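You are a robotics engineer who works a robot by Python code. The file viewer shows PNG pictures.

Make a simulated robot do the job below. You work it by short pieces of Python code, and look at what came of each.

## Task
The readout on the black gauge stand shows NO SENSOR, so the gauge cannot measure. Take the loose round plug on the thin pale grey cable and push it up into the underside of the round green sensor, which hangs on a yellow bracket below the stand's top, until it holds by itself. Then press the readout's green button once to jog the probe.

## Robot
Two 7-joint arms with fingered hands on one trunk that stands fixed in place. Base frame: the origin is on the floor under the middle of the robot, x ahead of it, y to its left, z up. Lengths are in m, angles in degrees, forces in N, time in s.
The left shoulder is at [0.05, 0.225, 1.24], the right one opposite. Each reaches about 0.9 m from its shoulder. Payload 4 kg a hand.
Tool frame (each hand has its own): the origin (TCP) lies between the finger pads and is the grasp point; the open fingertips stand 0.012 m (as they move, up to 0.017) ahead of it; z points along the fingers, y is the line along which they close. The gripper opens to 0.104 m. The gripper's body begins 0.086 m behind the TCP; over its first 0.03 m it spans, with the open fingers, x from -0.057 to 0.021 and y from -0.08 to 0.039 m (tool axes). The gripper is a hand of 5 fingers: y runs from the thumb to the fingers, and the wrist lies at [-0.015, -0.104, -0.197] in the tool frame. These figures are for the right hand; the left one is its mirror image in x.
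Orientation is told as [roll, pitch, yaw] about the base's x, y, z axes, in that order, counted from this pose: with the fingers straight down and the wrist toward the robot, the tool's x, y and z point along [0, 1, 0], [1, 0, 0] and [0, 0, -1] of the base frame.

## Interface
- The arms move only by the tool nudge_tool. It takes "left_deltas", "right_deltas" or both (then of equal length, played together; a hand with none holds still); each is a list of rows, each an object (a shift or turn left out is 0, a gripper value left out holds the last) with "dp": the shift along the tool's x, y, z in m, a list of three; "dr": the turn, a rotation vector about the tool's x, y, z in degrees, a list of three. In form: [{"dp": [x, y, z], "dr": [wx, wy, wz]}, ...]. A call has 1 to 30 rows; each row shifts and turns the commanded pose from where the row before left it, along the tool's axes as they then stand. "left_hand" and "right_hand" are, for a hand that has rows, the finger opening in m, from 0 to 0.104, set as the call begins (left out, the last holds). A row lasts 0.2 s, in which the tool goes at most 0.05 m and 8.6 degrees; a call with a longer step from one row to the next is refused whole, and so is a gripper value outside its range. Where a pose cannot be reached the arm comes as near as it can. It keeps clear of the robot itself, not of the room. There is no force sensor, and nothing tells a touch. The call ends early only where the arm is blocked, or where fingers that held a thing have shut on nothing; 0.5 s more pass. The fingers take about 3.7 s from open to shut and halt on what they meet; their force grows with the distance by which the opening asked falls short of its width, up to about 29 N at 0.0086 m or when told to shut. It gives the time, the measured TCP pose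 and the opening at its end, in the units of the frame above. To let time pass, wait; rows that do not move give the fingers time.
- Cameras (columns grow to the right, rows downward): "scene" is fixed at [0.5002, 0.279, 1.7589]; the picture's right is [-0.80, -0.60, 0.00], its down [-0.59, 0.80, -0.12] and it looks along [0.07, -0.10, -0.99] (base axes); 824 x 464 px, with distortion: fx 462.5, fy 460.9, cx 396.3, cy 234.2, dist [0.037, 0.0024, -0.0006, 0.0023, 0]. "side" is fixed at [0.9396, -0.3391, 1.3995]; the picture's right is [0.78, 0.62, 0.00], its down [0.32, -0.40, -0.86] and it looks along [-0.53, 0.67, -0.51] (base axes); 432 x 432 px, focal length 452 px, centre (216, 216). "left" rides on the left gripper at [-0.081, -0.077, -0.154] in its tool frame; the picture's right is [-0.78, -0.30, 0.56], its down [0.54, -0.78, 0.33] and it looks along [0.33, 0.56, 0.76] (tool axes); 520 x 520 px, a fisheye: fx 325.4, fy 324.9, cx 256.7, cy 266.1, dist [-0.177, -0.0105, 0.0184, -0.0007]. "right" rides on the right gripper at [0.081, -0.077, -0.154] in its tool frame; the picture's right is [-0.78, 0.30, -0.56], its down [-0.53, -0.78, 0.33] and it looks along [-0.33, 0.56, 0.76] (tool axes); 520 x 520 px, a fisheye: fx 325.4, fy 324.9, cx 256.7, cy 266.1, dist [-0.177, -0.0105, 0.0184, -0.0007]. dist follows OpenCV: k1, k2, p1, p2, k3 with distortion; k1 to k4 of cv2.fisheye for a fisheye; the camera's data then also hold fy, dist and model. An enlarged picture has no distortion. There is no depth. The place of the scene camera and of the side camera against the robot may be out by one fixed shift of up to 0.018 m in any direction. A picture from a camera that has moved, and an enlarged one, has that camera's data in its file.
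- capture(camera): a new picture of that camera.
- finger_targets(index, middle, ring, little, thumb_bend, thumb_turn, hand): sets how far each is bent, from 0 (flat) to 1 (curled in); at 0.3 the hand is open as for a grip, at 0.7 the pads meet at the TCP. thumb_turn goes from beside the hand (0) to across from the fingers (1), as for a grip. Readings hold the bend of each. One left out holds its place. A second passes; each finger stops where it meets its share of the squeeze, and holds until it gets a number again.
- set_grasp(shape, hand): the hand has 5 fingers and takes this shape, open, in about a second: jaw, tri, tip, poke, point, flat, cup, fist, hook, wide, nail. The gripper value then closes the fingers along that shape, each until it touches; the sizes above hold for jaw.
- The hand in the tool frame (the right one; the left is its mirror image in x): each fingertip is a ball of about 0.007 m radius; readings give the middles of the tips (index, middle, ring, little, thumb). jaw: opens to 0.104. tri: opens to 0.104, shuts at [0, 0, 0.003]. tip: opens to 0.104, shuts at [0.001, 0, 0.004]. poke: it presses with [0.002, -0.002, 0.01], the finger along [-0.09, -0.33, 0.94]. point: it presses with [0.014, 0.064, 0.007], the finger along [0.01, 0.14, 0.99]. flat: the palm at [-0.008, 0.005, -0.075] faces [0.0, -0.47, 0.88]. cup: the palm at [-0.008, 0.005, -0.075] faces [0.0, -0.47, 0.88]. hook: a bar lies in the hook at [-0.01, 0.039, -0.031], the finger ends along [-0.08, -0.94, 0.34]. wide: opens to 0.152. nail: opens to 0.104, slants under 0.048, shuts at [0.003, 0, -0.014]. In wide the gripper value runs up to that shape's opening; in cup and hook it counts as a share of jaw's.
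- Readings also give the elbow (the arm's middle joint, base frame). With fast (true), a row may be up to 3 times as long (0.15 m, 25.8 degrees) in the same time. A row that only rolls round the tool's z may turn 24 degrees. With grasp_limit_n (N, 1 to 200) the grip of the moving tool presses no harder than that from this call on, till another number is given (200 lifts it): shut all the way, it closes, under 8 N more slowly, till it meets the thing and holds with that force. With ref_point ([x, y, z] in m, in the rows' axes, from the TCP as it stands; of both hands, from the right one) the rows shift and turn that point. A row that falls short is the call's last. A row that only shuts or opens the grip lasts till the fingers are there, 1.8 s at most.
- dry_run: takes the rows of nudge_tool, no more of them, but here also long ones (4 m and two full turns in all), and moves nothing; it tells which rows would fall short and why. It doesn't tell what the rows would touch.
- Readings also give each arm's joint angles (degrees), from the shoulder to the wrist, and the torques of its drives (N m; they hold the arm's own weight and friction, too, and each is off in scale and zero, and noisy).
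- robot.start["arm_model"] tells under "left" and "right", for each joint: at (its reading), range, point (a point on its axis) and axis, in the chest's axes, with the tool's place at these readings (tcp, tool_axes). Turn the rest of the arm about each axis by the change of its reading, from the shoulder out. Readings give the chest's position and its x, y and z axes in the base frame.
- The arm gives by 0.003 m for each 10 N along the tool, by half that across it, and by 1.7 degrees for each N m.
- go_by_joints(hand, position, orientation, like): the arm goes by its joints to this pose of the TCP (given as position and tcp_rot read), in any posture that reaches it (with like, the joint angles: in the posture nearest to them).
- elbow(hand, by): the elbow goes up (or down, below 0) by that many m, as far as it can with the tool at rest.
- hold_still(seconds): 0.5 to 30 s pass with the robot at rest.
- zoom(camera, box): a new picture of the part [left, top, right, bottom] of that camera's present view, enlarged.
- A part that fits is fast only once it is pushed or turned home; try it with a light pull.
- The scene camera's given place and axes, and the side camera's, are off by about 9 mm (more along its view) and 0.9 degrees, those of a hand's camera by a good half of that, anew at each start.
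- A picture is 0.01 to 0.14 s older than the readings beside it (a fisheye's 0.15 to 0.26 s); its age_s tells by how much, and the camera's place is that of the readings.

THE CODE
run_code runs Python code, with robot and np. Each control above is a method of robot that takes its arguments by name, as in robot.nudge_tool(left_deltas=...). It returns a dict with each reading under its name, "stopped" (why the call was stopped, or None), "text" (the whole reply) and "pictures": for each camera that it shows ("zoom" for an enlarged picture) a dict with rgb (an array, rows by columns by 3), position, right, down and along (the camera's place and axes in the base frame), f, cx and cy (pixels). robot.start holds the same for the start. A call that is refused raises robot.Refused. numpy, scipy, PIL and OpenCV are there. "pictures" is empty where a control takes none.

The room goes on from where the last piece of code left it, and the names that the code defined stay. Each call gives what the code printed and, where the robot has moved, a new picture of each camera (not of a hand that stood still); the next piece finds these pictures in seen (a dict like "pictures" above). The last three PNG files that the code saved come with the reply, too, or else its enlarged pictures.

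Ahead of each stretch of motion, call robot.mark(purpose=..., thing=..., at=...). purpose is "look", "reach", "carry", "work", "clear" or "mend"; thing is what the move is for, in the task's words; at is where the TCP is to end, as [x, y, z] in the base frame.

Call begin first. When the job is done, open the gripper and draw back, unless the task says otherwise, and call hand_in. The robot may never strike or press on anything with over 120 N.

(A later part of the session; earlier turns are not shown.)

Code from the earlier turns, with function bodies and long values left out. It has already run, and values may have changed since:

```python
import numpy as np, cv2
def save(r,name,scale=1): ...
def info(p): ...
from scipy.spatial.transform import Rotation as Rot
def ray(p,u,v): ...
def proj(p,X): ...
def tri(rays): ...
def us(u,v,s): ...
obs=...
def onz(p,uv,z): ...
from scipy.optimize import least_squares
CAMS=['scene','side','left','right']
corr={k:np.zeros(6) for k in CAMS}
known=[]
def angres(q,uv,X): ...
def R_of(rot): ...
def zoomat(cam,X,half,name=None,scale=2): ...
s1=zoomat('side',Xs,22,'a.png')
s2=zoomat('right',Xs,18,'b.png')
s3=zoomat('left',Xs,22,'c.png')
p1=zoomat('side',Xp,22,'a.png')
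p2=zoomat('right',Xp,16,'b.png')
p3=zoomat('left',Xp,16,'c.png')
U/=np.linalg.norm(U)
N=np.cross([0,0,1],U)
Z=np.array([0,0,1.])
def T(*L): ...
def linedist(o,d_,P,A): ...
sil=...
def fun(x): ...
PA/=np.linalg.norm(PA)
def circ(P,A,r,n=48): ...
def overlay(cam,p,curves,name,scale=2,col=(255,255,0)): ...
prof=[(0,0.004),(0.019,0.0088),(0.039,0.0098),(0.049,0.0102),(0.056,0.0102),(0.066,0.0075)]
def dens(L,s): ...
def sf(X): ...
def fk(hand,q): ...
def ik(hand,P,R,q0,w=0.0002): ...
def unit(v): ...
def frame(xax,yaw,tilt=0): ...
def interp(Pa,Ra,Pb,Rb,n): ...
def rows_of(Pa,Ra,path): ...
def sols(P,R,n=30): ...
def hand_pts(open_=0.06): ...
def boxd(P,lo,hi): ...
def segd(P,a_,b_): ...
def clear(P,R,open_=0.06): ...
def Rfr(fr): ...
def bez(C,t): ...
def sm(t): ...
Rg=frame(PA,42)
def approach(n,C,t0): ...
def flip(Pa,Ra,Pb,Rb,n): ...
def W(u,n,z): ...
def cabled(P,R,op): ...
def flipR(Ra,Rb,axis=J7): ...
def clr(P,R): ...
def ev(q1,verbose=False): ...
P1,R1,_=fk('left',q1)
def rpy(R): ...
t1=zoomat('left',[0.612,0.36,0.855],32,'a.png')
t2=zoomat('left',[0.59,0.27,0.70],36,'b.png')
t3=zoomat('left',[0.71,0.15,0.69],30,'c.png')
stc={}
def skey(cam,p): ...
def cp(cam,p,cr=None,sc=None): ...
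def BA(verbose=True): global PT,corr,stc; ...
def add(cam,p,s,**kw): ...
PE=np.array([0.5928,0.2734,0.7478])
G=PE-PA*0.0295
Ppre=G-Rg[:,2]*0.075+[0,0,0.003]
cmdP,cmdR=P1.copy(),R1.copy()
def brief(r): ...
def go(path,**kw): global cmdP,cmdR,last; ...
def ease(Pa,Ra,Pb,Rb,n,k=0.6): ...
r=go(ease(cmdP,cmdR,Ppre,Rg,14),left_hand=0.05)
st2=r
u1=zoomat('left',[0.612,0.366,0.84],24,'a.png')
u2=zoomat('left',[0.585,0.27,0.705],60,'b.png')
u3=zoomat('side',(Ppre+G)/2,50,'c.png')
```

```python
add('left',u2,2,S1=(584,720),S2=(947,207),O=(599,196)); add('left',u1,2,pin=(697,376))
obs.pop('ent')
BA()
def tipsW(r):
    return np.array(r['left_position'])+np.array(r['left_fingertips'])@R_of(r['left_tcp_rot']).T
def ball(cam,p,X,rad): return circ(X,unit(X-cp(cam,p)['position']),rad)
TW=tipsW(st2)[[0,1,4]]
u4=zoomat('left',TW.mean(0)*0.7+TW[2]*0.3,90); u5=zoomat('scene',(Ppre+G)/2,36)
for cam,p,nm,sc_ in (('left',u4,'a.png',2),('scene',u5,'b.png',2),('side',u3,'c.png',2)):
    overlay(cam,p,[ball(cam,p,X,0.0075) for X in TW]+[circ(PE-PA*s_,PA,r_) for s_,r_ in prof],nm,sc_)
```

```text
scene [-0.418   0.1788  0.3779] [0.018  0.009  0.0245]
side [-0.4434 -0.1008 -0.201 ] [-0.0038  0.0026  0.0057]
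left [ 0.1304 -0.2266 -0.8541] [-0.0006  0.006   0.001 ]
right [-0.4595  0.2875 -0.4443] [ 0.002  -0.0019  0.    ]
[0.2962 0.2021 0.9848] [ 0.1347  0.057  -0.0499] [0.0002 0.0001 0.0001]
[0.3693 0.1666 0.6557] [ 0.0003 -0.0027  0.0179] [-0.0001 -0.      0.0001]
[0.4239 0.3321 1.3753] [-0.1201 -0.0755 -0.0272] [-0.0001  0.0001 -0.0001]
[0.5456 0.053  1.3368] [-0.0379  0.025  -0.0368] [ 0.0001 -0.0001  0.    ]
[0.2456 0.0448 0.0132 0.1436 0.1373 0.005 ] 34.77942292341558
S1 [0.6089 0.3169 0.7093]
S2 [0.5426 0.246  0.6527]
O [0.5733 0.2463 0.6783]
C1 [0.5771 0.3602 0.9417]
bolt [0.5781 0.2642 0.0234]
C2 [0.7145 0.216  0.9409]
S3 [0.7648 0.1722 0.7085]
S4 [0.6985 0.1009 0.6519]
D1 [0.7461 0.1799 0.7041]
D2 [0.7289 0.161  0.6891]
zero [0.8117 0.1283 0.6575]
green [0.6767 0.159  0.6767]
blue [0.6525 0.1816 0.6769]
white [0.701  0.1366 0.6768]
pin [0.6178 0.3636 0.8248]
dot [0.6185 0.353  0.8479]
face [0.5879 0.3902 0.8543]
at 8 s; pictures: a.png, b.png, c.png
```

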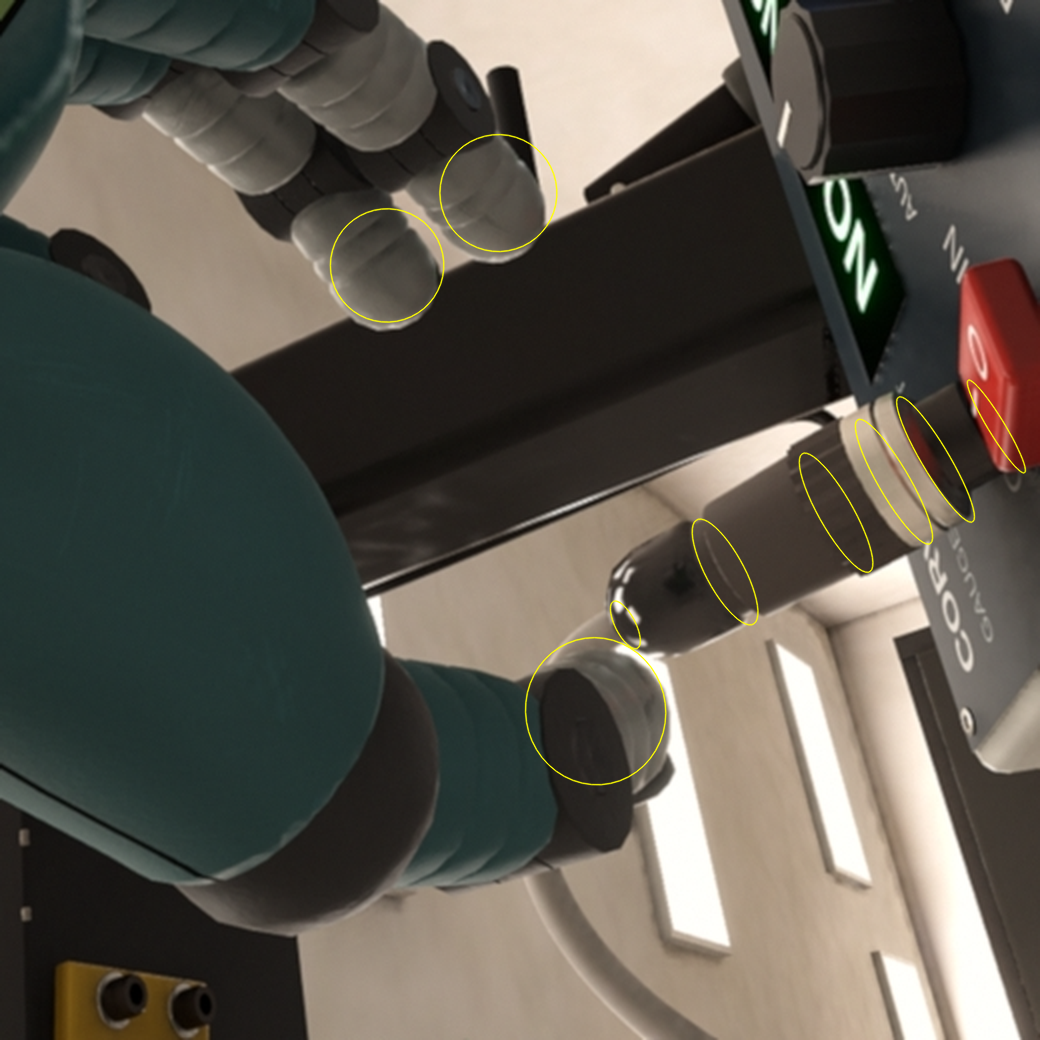

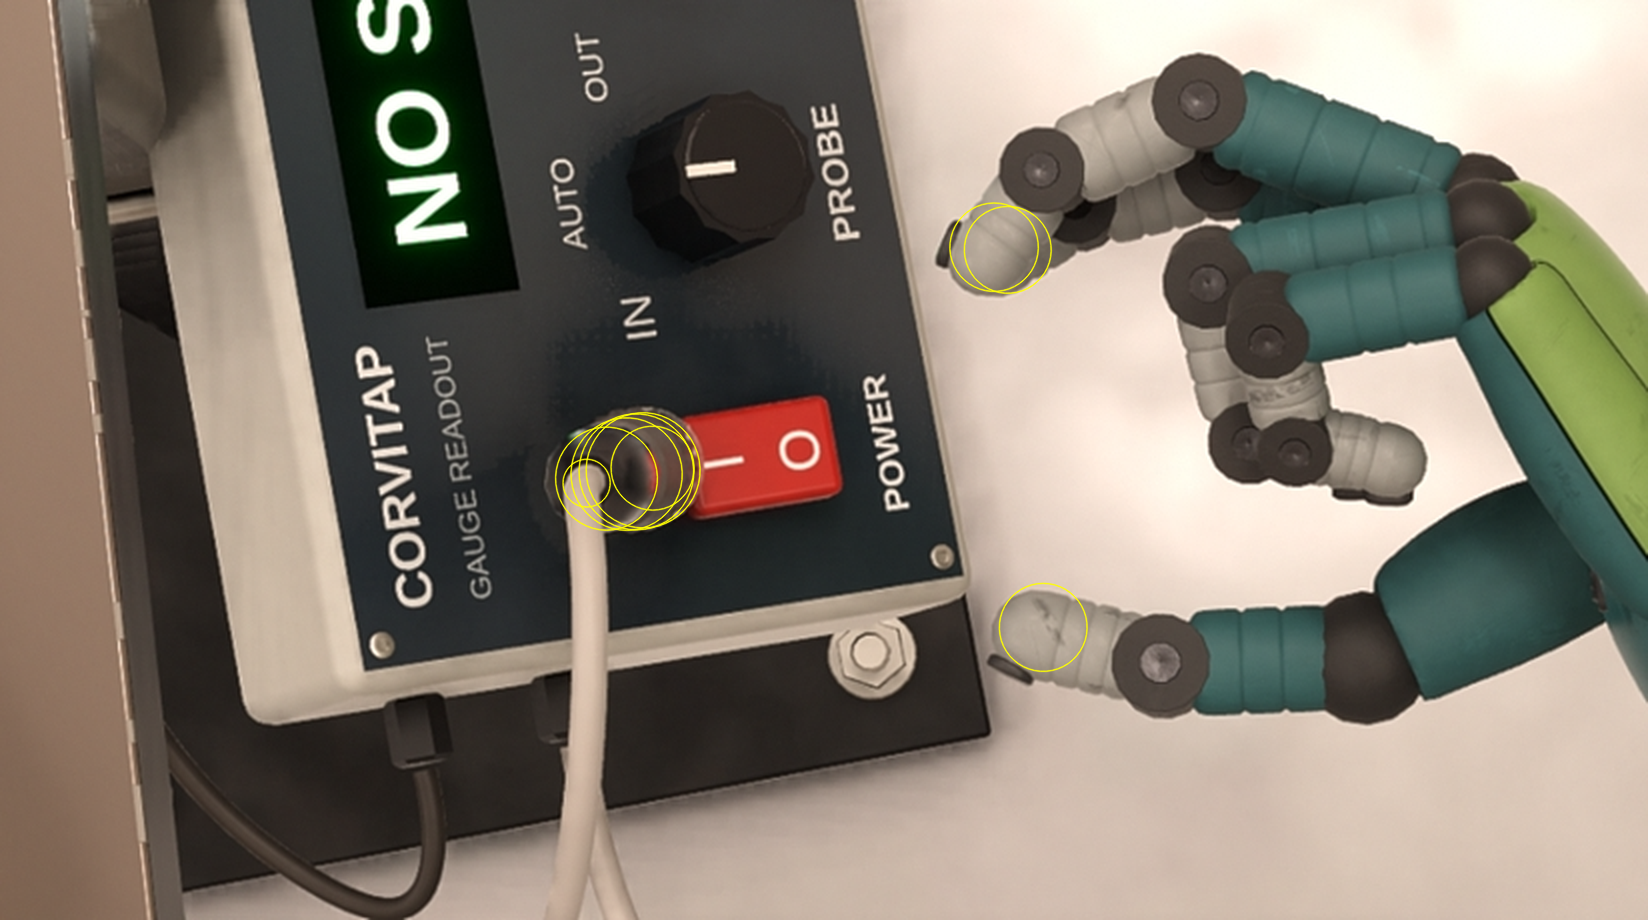

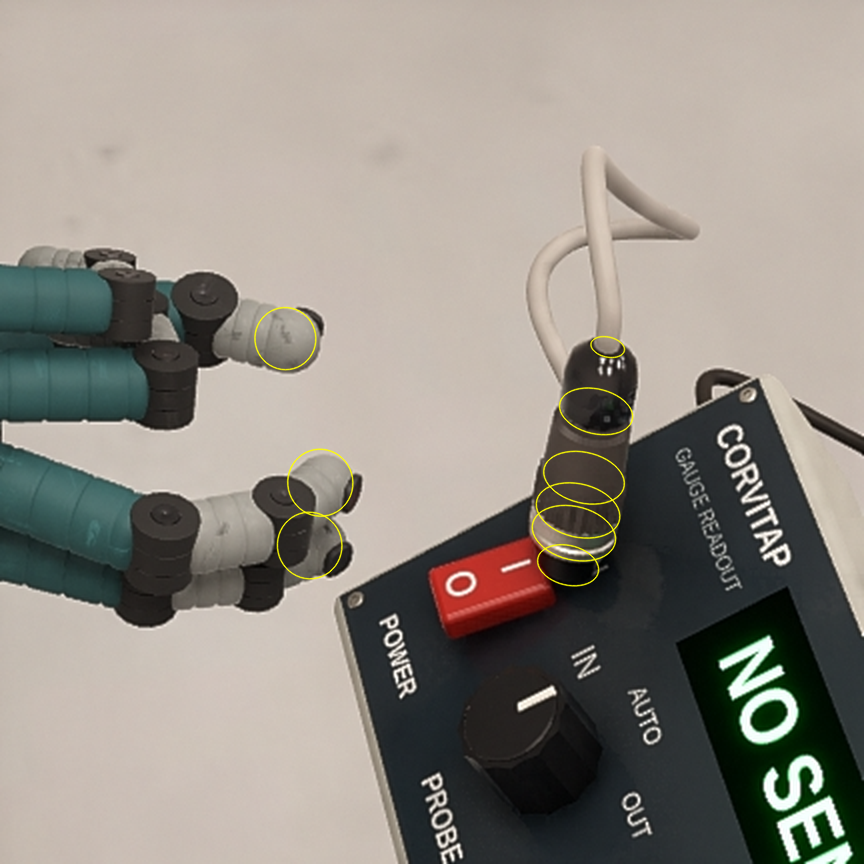

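```python
sil2=[(cm,p,u,v,s_,k) for cm,p,u,v,s_,k in sil]+[('left',u2,210,417,2,'b'),('left',u2,325,347,2,'b'),('left',u2,293,569,2,'b'),('left',u2,420,513,2,'b'),
('left',u2,405,291,2,'c'),('left',u2,470,257,2,'c'),('left',u2,512,473,2,'c'),('left',u2,583,432,2,'c'),
('left',u2,510,270,2,'n'),('left',u2,565,240,2,'n'),('left',u2,590,393,2,'n'),('left',u2,630,371,2,'n'),
('left',u2,178,438,2,'o'),('left',u2,120,472,2,'o'),('left',u2,262,586,2,'o'),('left',u2,190,621,2,'o'),('side',p1,397,270,2,'o'),('side',p1,563,290,2,'o')]
E=T(('side',p1,496,198,2),('right',p2,516,392,2),('left',p3,420,423,2))[0]
ki={'b':4,'c':5,'n':6,'o':7}
def fun(x):
    P=E+np.array([x[0],x[1],0]); A=unit([x[2],x[3],1])
    return np.array([abs(linedist(*ray(cp(cm,p),*us(u,v,s)),P,A))-x[ki[k]] for cm,p,u,v,s,k in sil2])
ss=least_squares(fun,[0,0,0.0,0.14,0.0098,0.0108,0.0075,0.009],x_scale=0.01); print(ss.x,(ss.fun*1000).round(2))
PE=E+np.array([ss.x[0],ss.x[1],0]); PA=unit([ss.x[2],ss.x[3],1]); print(PE,PA)
def s_of(cm,p,u,v,s,P,A):
    o,d_=ray(cp(cm,p),*us(u,v,s)); t=np.linalg.lstsq(np.stack([A,-d_],1),o-P,rcond=None)[0]; return t[0]
for uv in ((210,417),(293,569),(331,330),(436,515),(403,291),(512,473),(474,255),(585,431)):
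    print(uv,-s_of('left',u2,*uv,2,PE,PA))
Rg=frame(PA,42); G=PE-PA*0.030-Rg[:,2]*0.0025+Rg[:,1]*0.001
print(G,cmdR.T@(G-cmdP),clear(G,Rg,0.05))
```

```text
[-0.0002  0.0002  0.0064  0.1443  0.0096  0.0106  0.0072  0.0087] [-0.29 -0.34  0.35  0.44 -0.11  0.2  -0.04 -0.27  0.77  0.43  0.2   0.07  0.13  0.36 -0.49 -0.02 -0.76  0.21 -0.06 -0.31 -0.08 -0.4   0.03 -0.04  0.04 -0.03
  0.12 -0.01  0.17 -0.1  -0.23  0.05]
[0.5928 0.273  0.7486] [0.0064 0.1428 0.9897]
(210, 417) 0.02208960733465753
(293, 569) 0.021975131486930963
(331, 330) 0.03879753880923856
(436, 515) 0.0386597780410536
(403, 291) 0.04768825717445037
(512, 473) 0.047866483716288634
(474, 255) 0.05610543669257819
(585, 431) 0.05657586317562303
[0.5914 0.2663 0.7193] [-0.0027  0.0012  0.0724] {'top': 0.149, 'probe': 0.212, 'readout': 0.016, 'knob': 0.015, 'switch': 0.03, 'col': 0.053, 'sensor': 0.122}
at 8 s; pictures: none, as the robot has not moved
```

```python
G=PE-PA*0.032-Rg[:,2]*0.0028+Rg[:,1]*0.0008
robot.mark(purpose='reach',thing='loose round plug',at=G.tolist())
r=go(ease(cmdP,cmdR,G,Rg,6),left_hand=0.036)
st3=r
v1=zoomat('left',G,85,'a.png'); v2=zoomat('scene',G,26,'b.png',1.5); v3=zoomat('side',G,36,'c.png')
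```

```text
t 9.4 stopped None pos [0.5909, 0.2671, 0.7176] rot [84.3, -5.6, -48.2] open 0.0346
 err mm [-0.0934  1.0881  0.2777] deg [ 0.2451  0.1424 -0.1942]
 q [20.8, 28.4, -66.0, 65.1, 99.3, 54.2, -127.3] tau [11.78, 3.89, 3.67, 4.75, -0.43, 0.76, -0.06]
 bend [0.56, 0.56, 0.95, 0.96, 0.58, 1.0] tips [[-0.0091, 0.0246, 0.0051], [0.0095, 0.0254, 0.0035], [0.0002, -0.0259, 0.0029]]
at 9 s; pictures: scene, left, side, a.png, b.png, c.png
```

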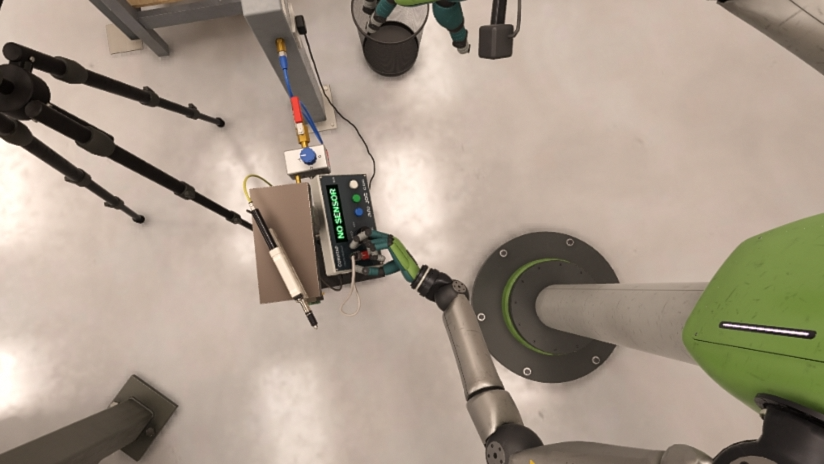

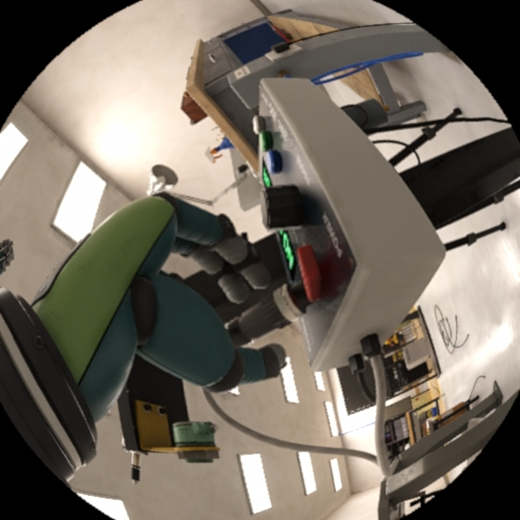

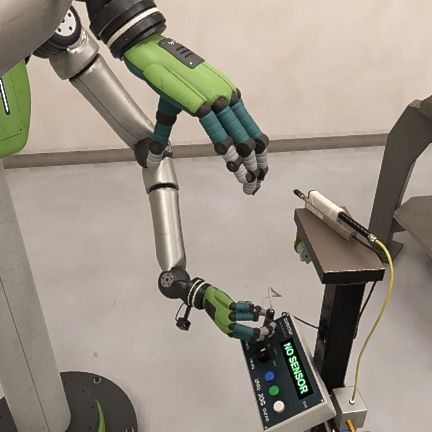

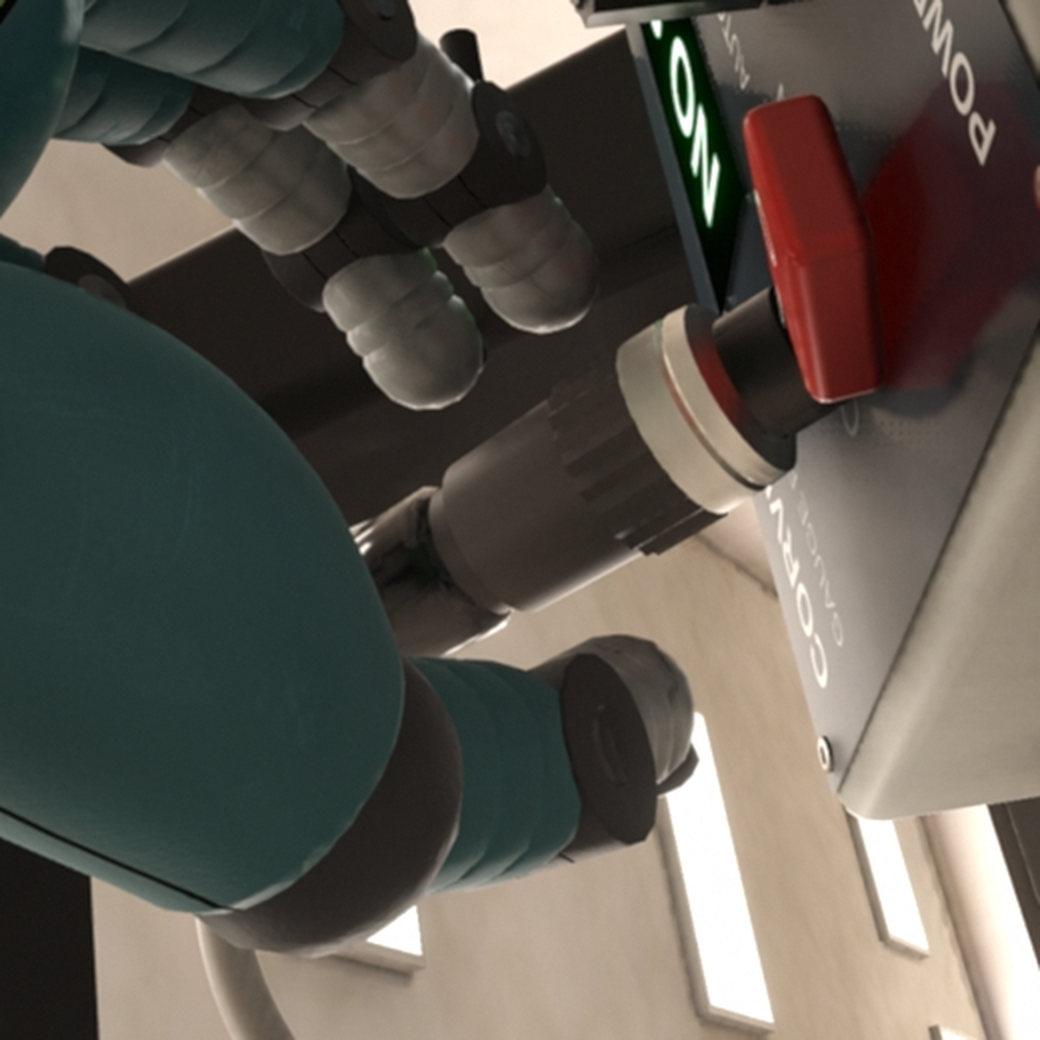

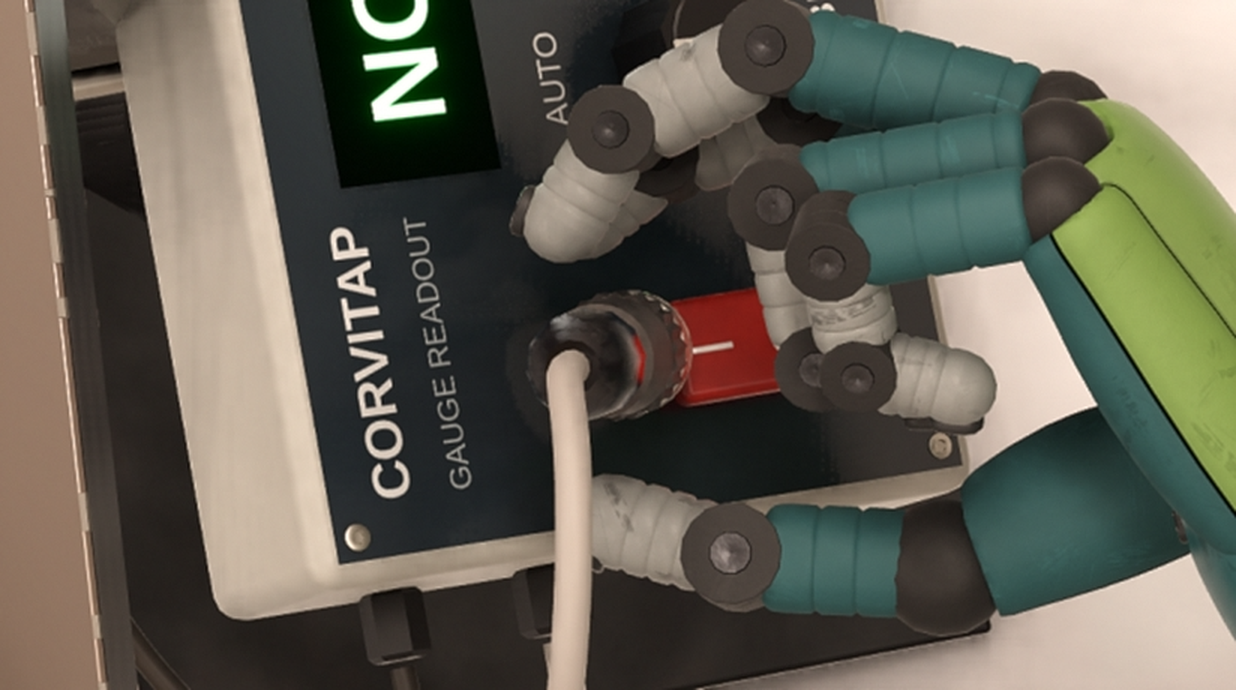

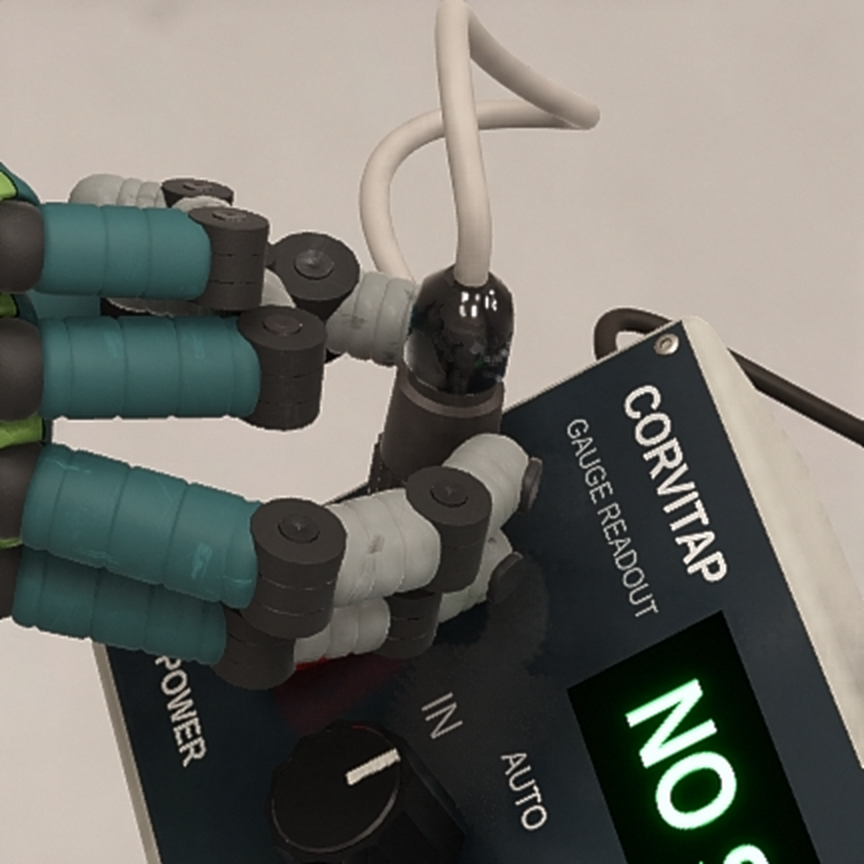

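```python
v4=zoomat('left',PT['pin'],22); v5=zoomat('left',G-PA*0.012,48)
r=go([(cmdP-Rg[:,2]*0.0012,Rg)]*7,left_hand=0.0)
st4=r
w1=zoomat('left',G,85,'a.png'); w2=zoomat('scene',G,26,'b.png',1.5); w3=zoomat('side',G,36,'c.png')
```

```text
t 11.3 stopped None pos [0.5898, 0.2651, 0.7186] rot [84.3, -5.6, -48.2] open 0.0103
 err mm [-0.2979 -0.1221  1.1579] deg [ 0.2451  0.1424 -0.1942]
 q [20.7, 28.4, -66.0, 65.3, 99.4, 54.3, -127.5] tau [11.69, 4.57, 3.64, 4.25, -0.38, 0.78, -0.02]
 bend [0.65, 0.66, 1.0, 1.0, 0.65, 1.0] tips [[-0.0115, 0.0128, 0.0032], [0.0103, 0.013, 0.0046], [0.0002, -0.0155, 0.0033]]
at 11 s; pictures: scene, left, side, a.png, b.png, c.png
```

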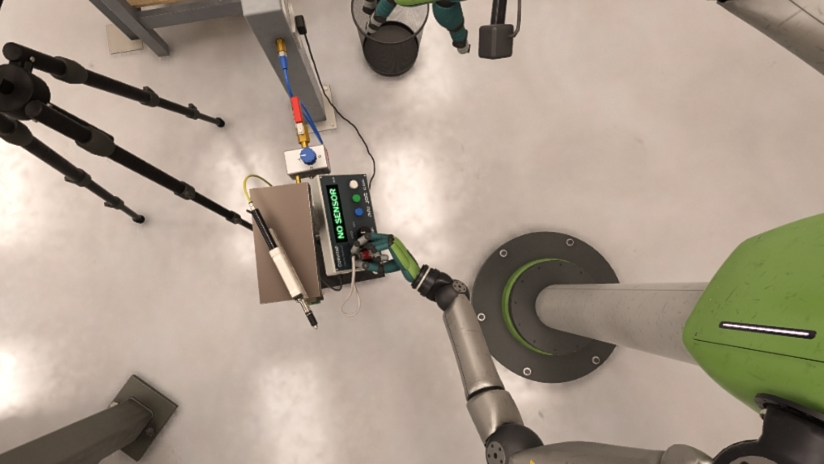

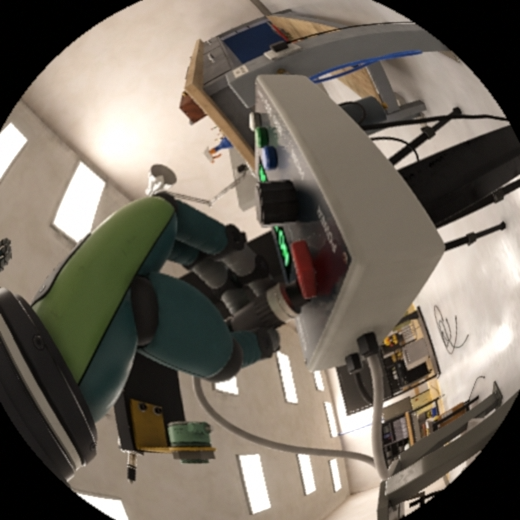

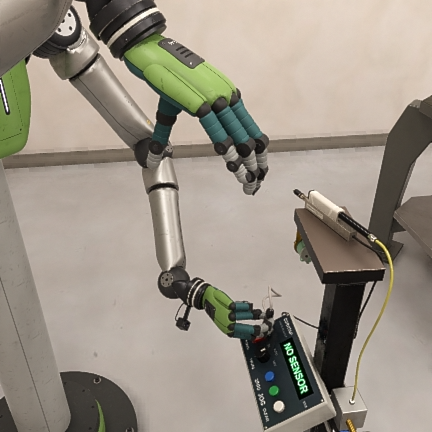

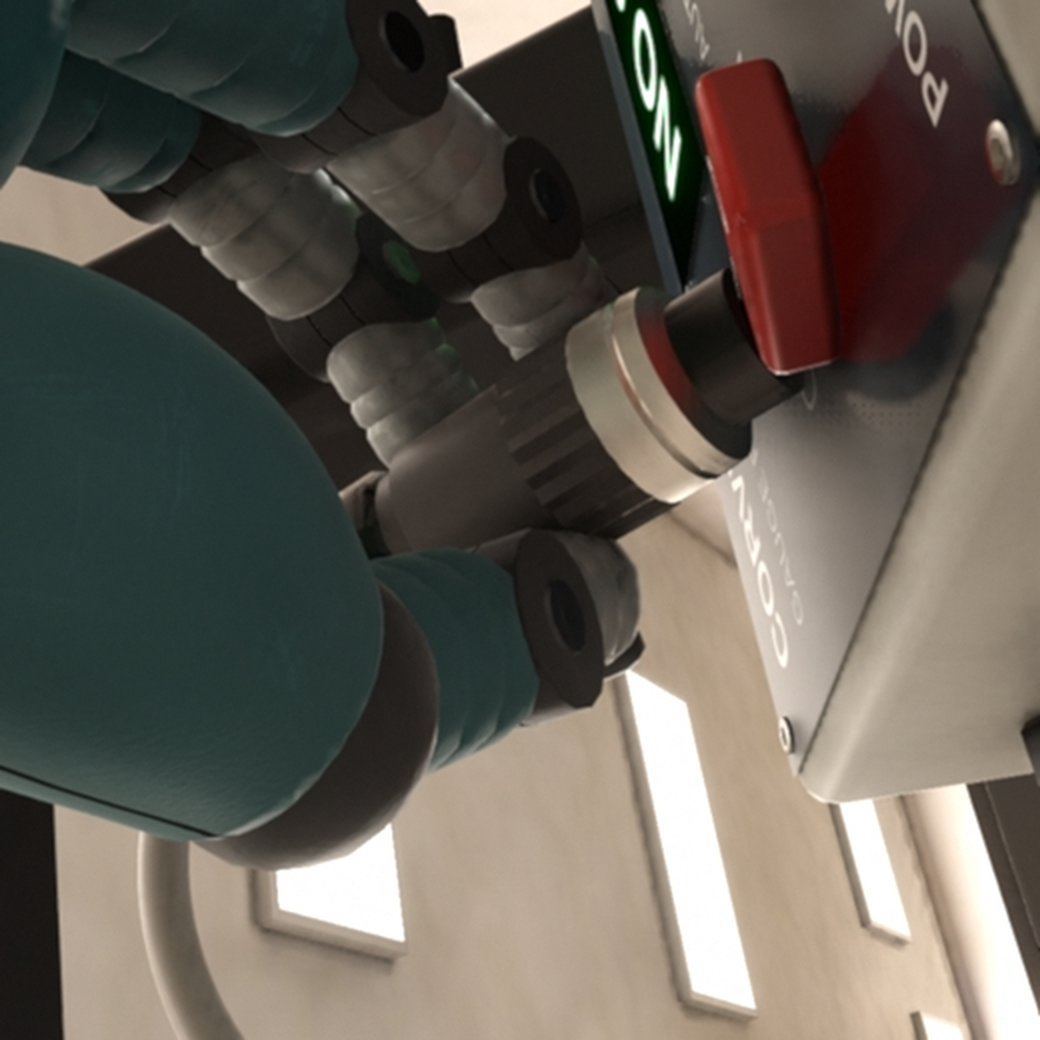

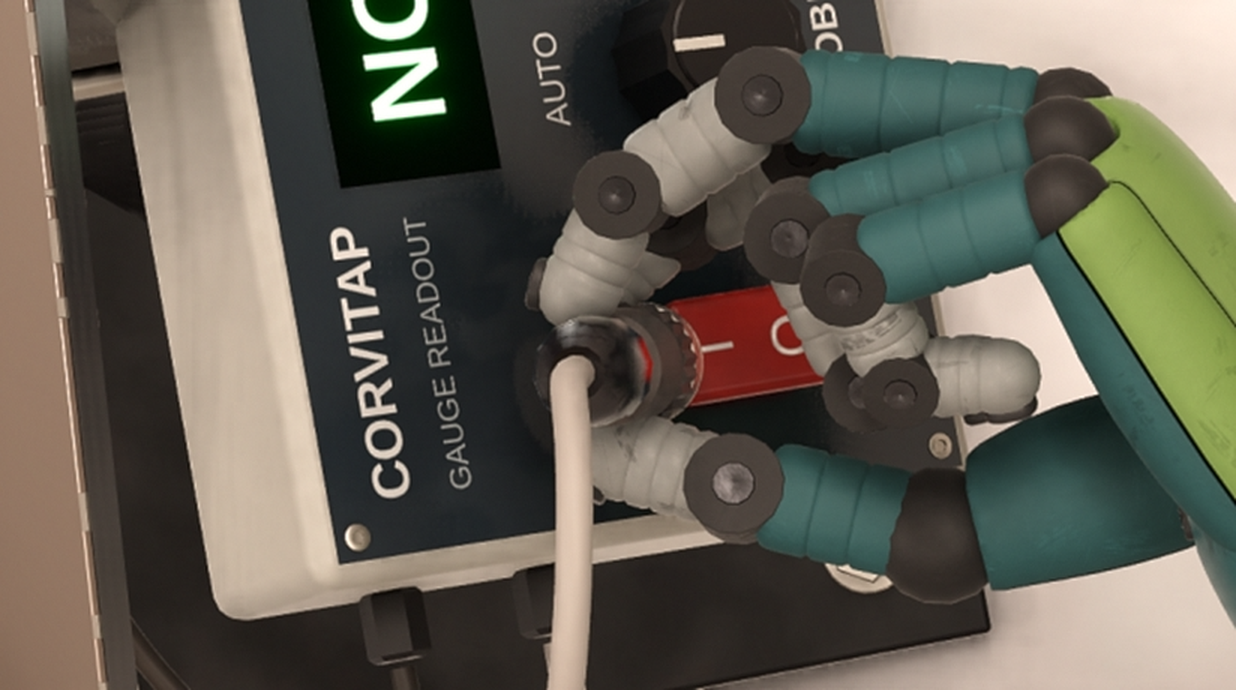

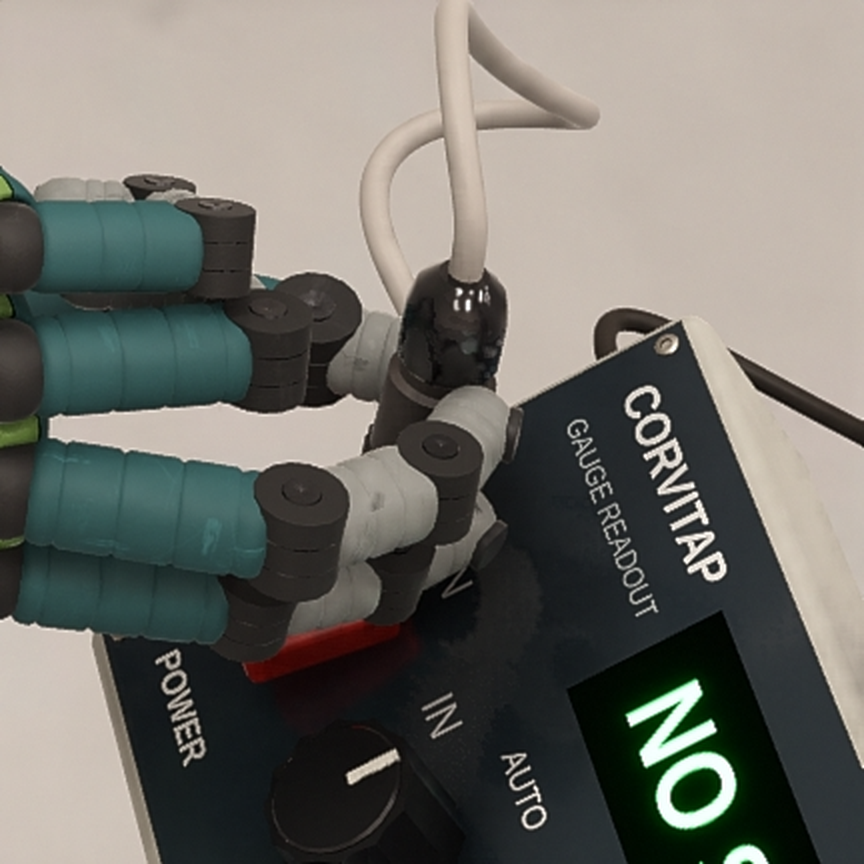

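```python
PIN=PT['pin'].copy()
Rf=frame(-Z,-12); fR,tw,sw=flipR(cmdR,Rf)
Pa=cmdP.copy(); Pend=PIN+N*0.022+[0,0,-0.054]
n=29; path=[]
for k in range(1,n+1):
    t=k/n
    tr=np.clip((k-3)/(n-3),0,1); tr=0.72*tr+0.28*sm(tr)
    lift=sm(min(k/8,1))*0.5+0.5*min(k/8,1)
    Pl=Pa+unit(PA-N*0.05)*0.042*lift
    P=Pl+(Pend-(Pa+unit(PA-N*0.05)*0.042))*0
    dlt=Pend-(Pa+unit(PA-N*0.05)*0.042)
    P=Pl+U*(dlt@U)*sm((t-0.2)/0.75)+Z*dlt[2]*sm((t-0.2)/0.6)+N*(dlt@N)*sm((t-0.55)/0.45)
    path.append((P,fR(tr)))
rows=rows_of(cmdP,cmdR,path)
print(max(np.linalg.norm(x['dr']) for x in rows),max(np.linalg.norm(x['dp']) for x in rows))
cl=[min(clear(P,R,0.015).values()) for P,R in path]; print(cl)
dr=robot.dry_run(left_deltas=rows)['text'].split('\n')[0]; print(dr)
if 'every row' in dr and min(cl)>0.01 and max(np.linalg.norm(x['dr']) for x in rows)<8.55:
    robot.mark(purpose='carry',thing='loose round plug',at=(PIN-[0,0,0.04]).tolist())
    r=go(path); st5=r
```

```text
7.590062313031751 0.007433202624087476
[0.019, 0.023, 0.027, 0.032, 0.036, 0.04, 0.039, 0.038, 0.039, 0.041, 0.038, 0.03, 0.024, 0.02, 0.019, 0.021, 0.023, 0.025, 0.026, 0.026, 0.029, 0.03, 0.028, 0.028, 0.029, 0.032, 0.037, 0.041, 0.045]
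every row is in reach
t 17.5 stopped None pos [0.603, 0.3464, 0.7721] rot [-89.8, -0.1, 77.9] open 0.0097
 err mm [ 0.2661 -1.1349  1.2539] deg [ 0.1395  0.1747 -0.0998]
 q [11.3, 28.6, -40.9, 65.9, 99.2, 53.8, 37.7] tau [10.6, 6.93, 3.31, 5.22, -0.45, 0.6, -0.14]
 bend [0.64, 0.66, 1.0, 1.0, 0.64, 1.0] tips [[-0.0134, 0.0127, 0.0039], [0.0081, 0.0131, 0.0042], [-0.0015, -0.0144, 0.0025]]
at 18 s; pictures: scene, left, side
```

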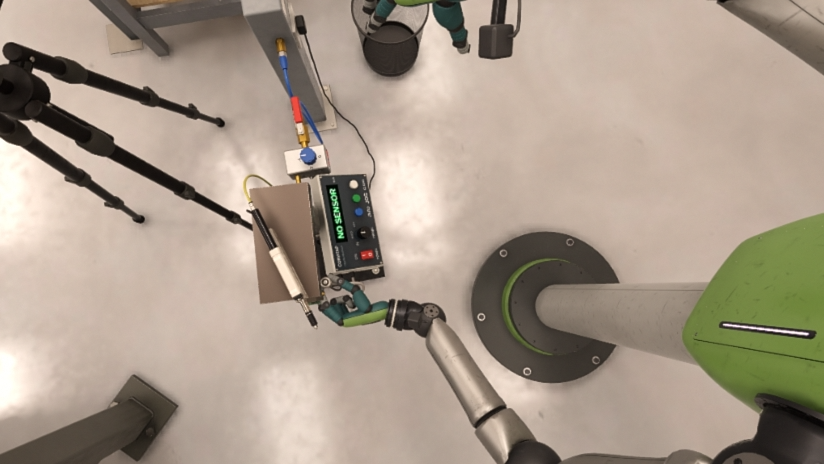

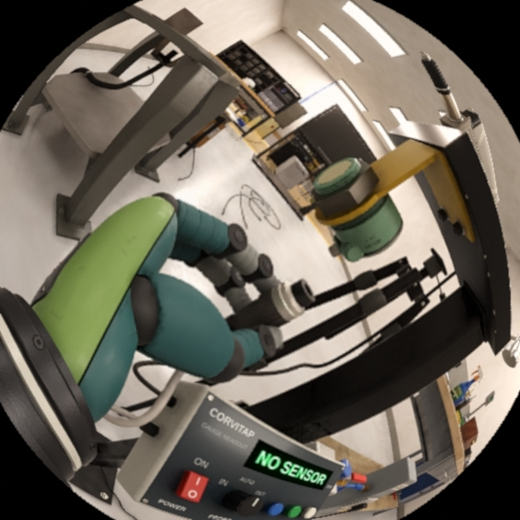

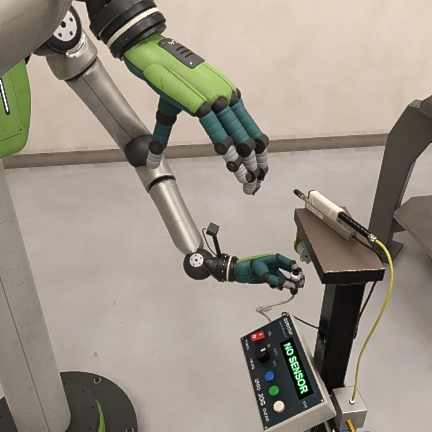

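```python
Xm=(cmdP+[0,0,0.02]+PIN)/2
x1=zoomat('left',Xm-[0,0,0.004],62,'a.png'); x2=zoomat('scene',cmdP+[0,0,0.02],22,'b.png',1.5); x3=zoomat('side',Xm-[0,0,0.02],26,'c.png')
x4=zoomat('left',PT['O']*0.5+PT['S1']*0.5,65)
```

```text
at 18 s; pictures: a.png, b.png, c.png
```

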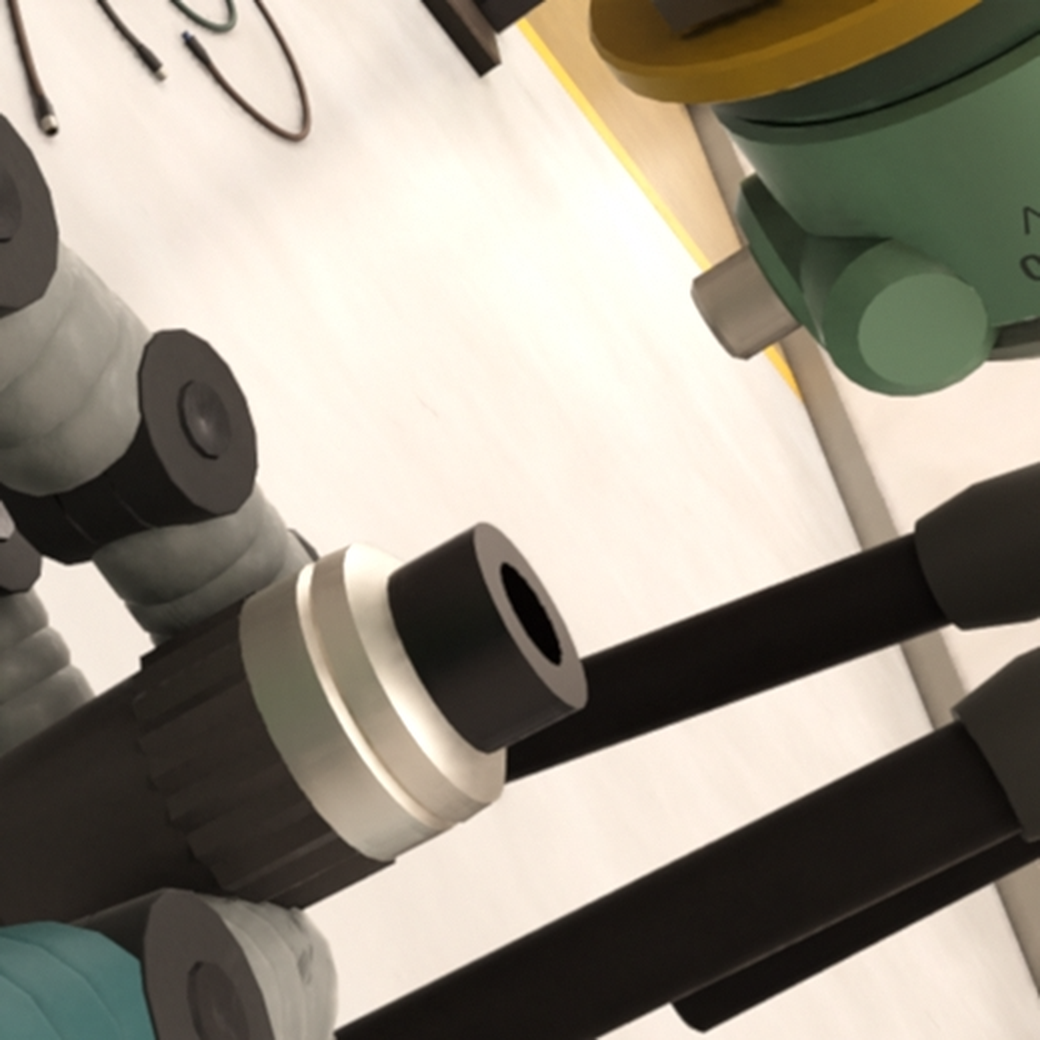

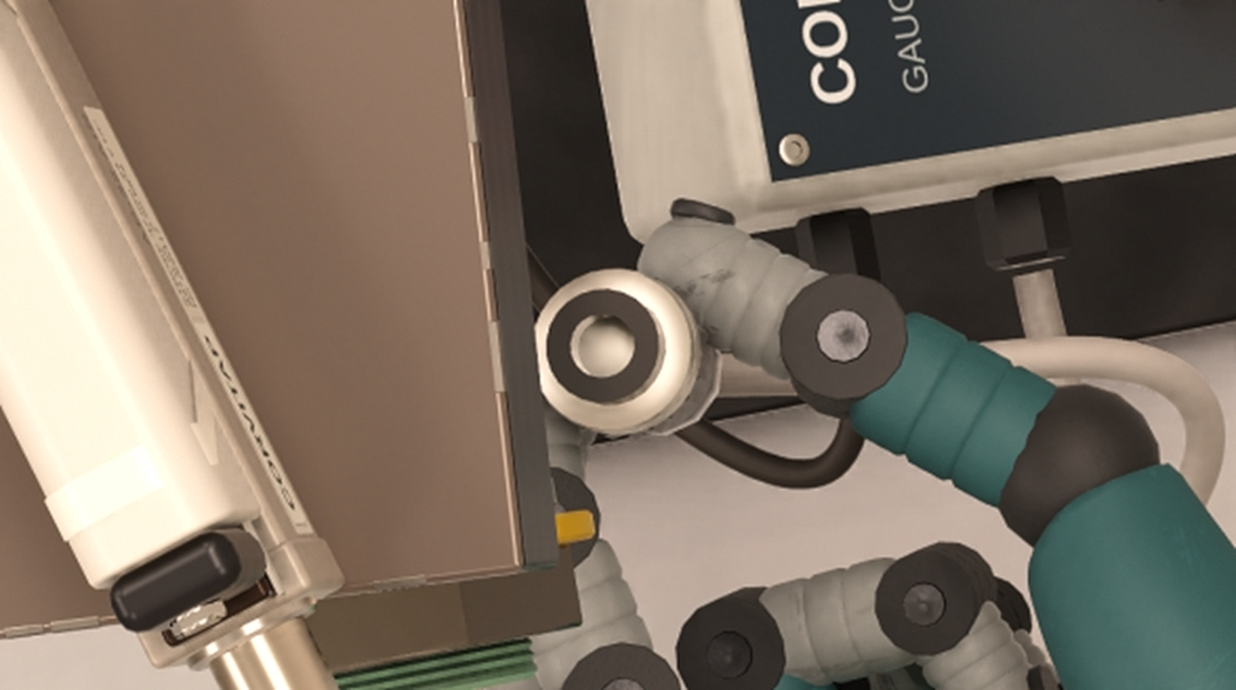

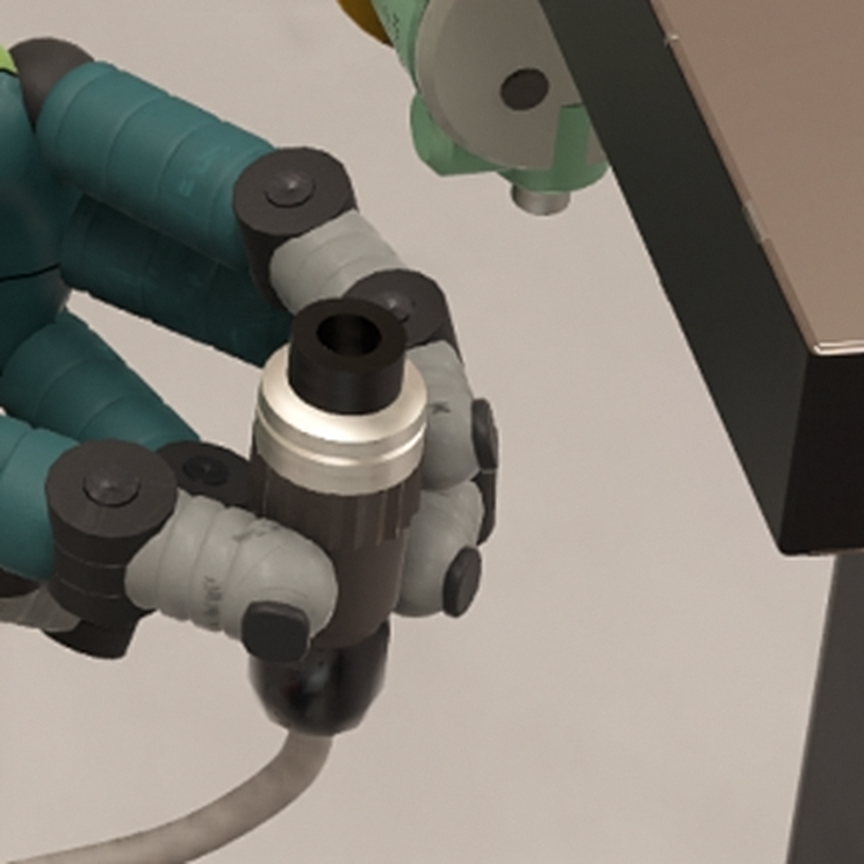

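```python
save(x4,'a.png',2)
x5=zoomat('left',PIN+[0,0,0.003],24,'b.png'); save(v4,'c.png',2)
```

```text
at 18 s; pictures: a.png, b.png, c.png
```

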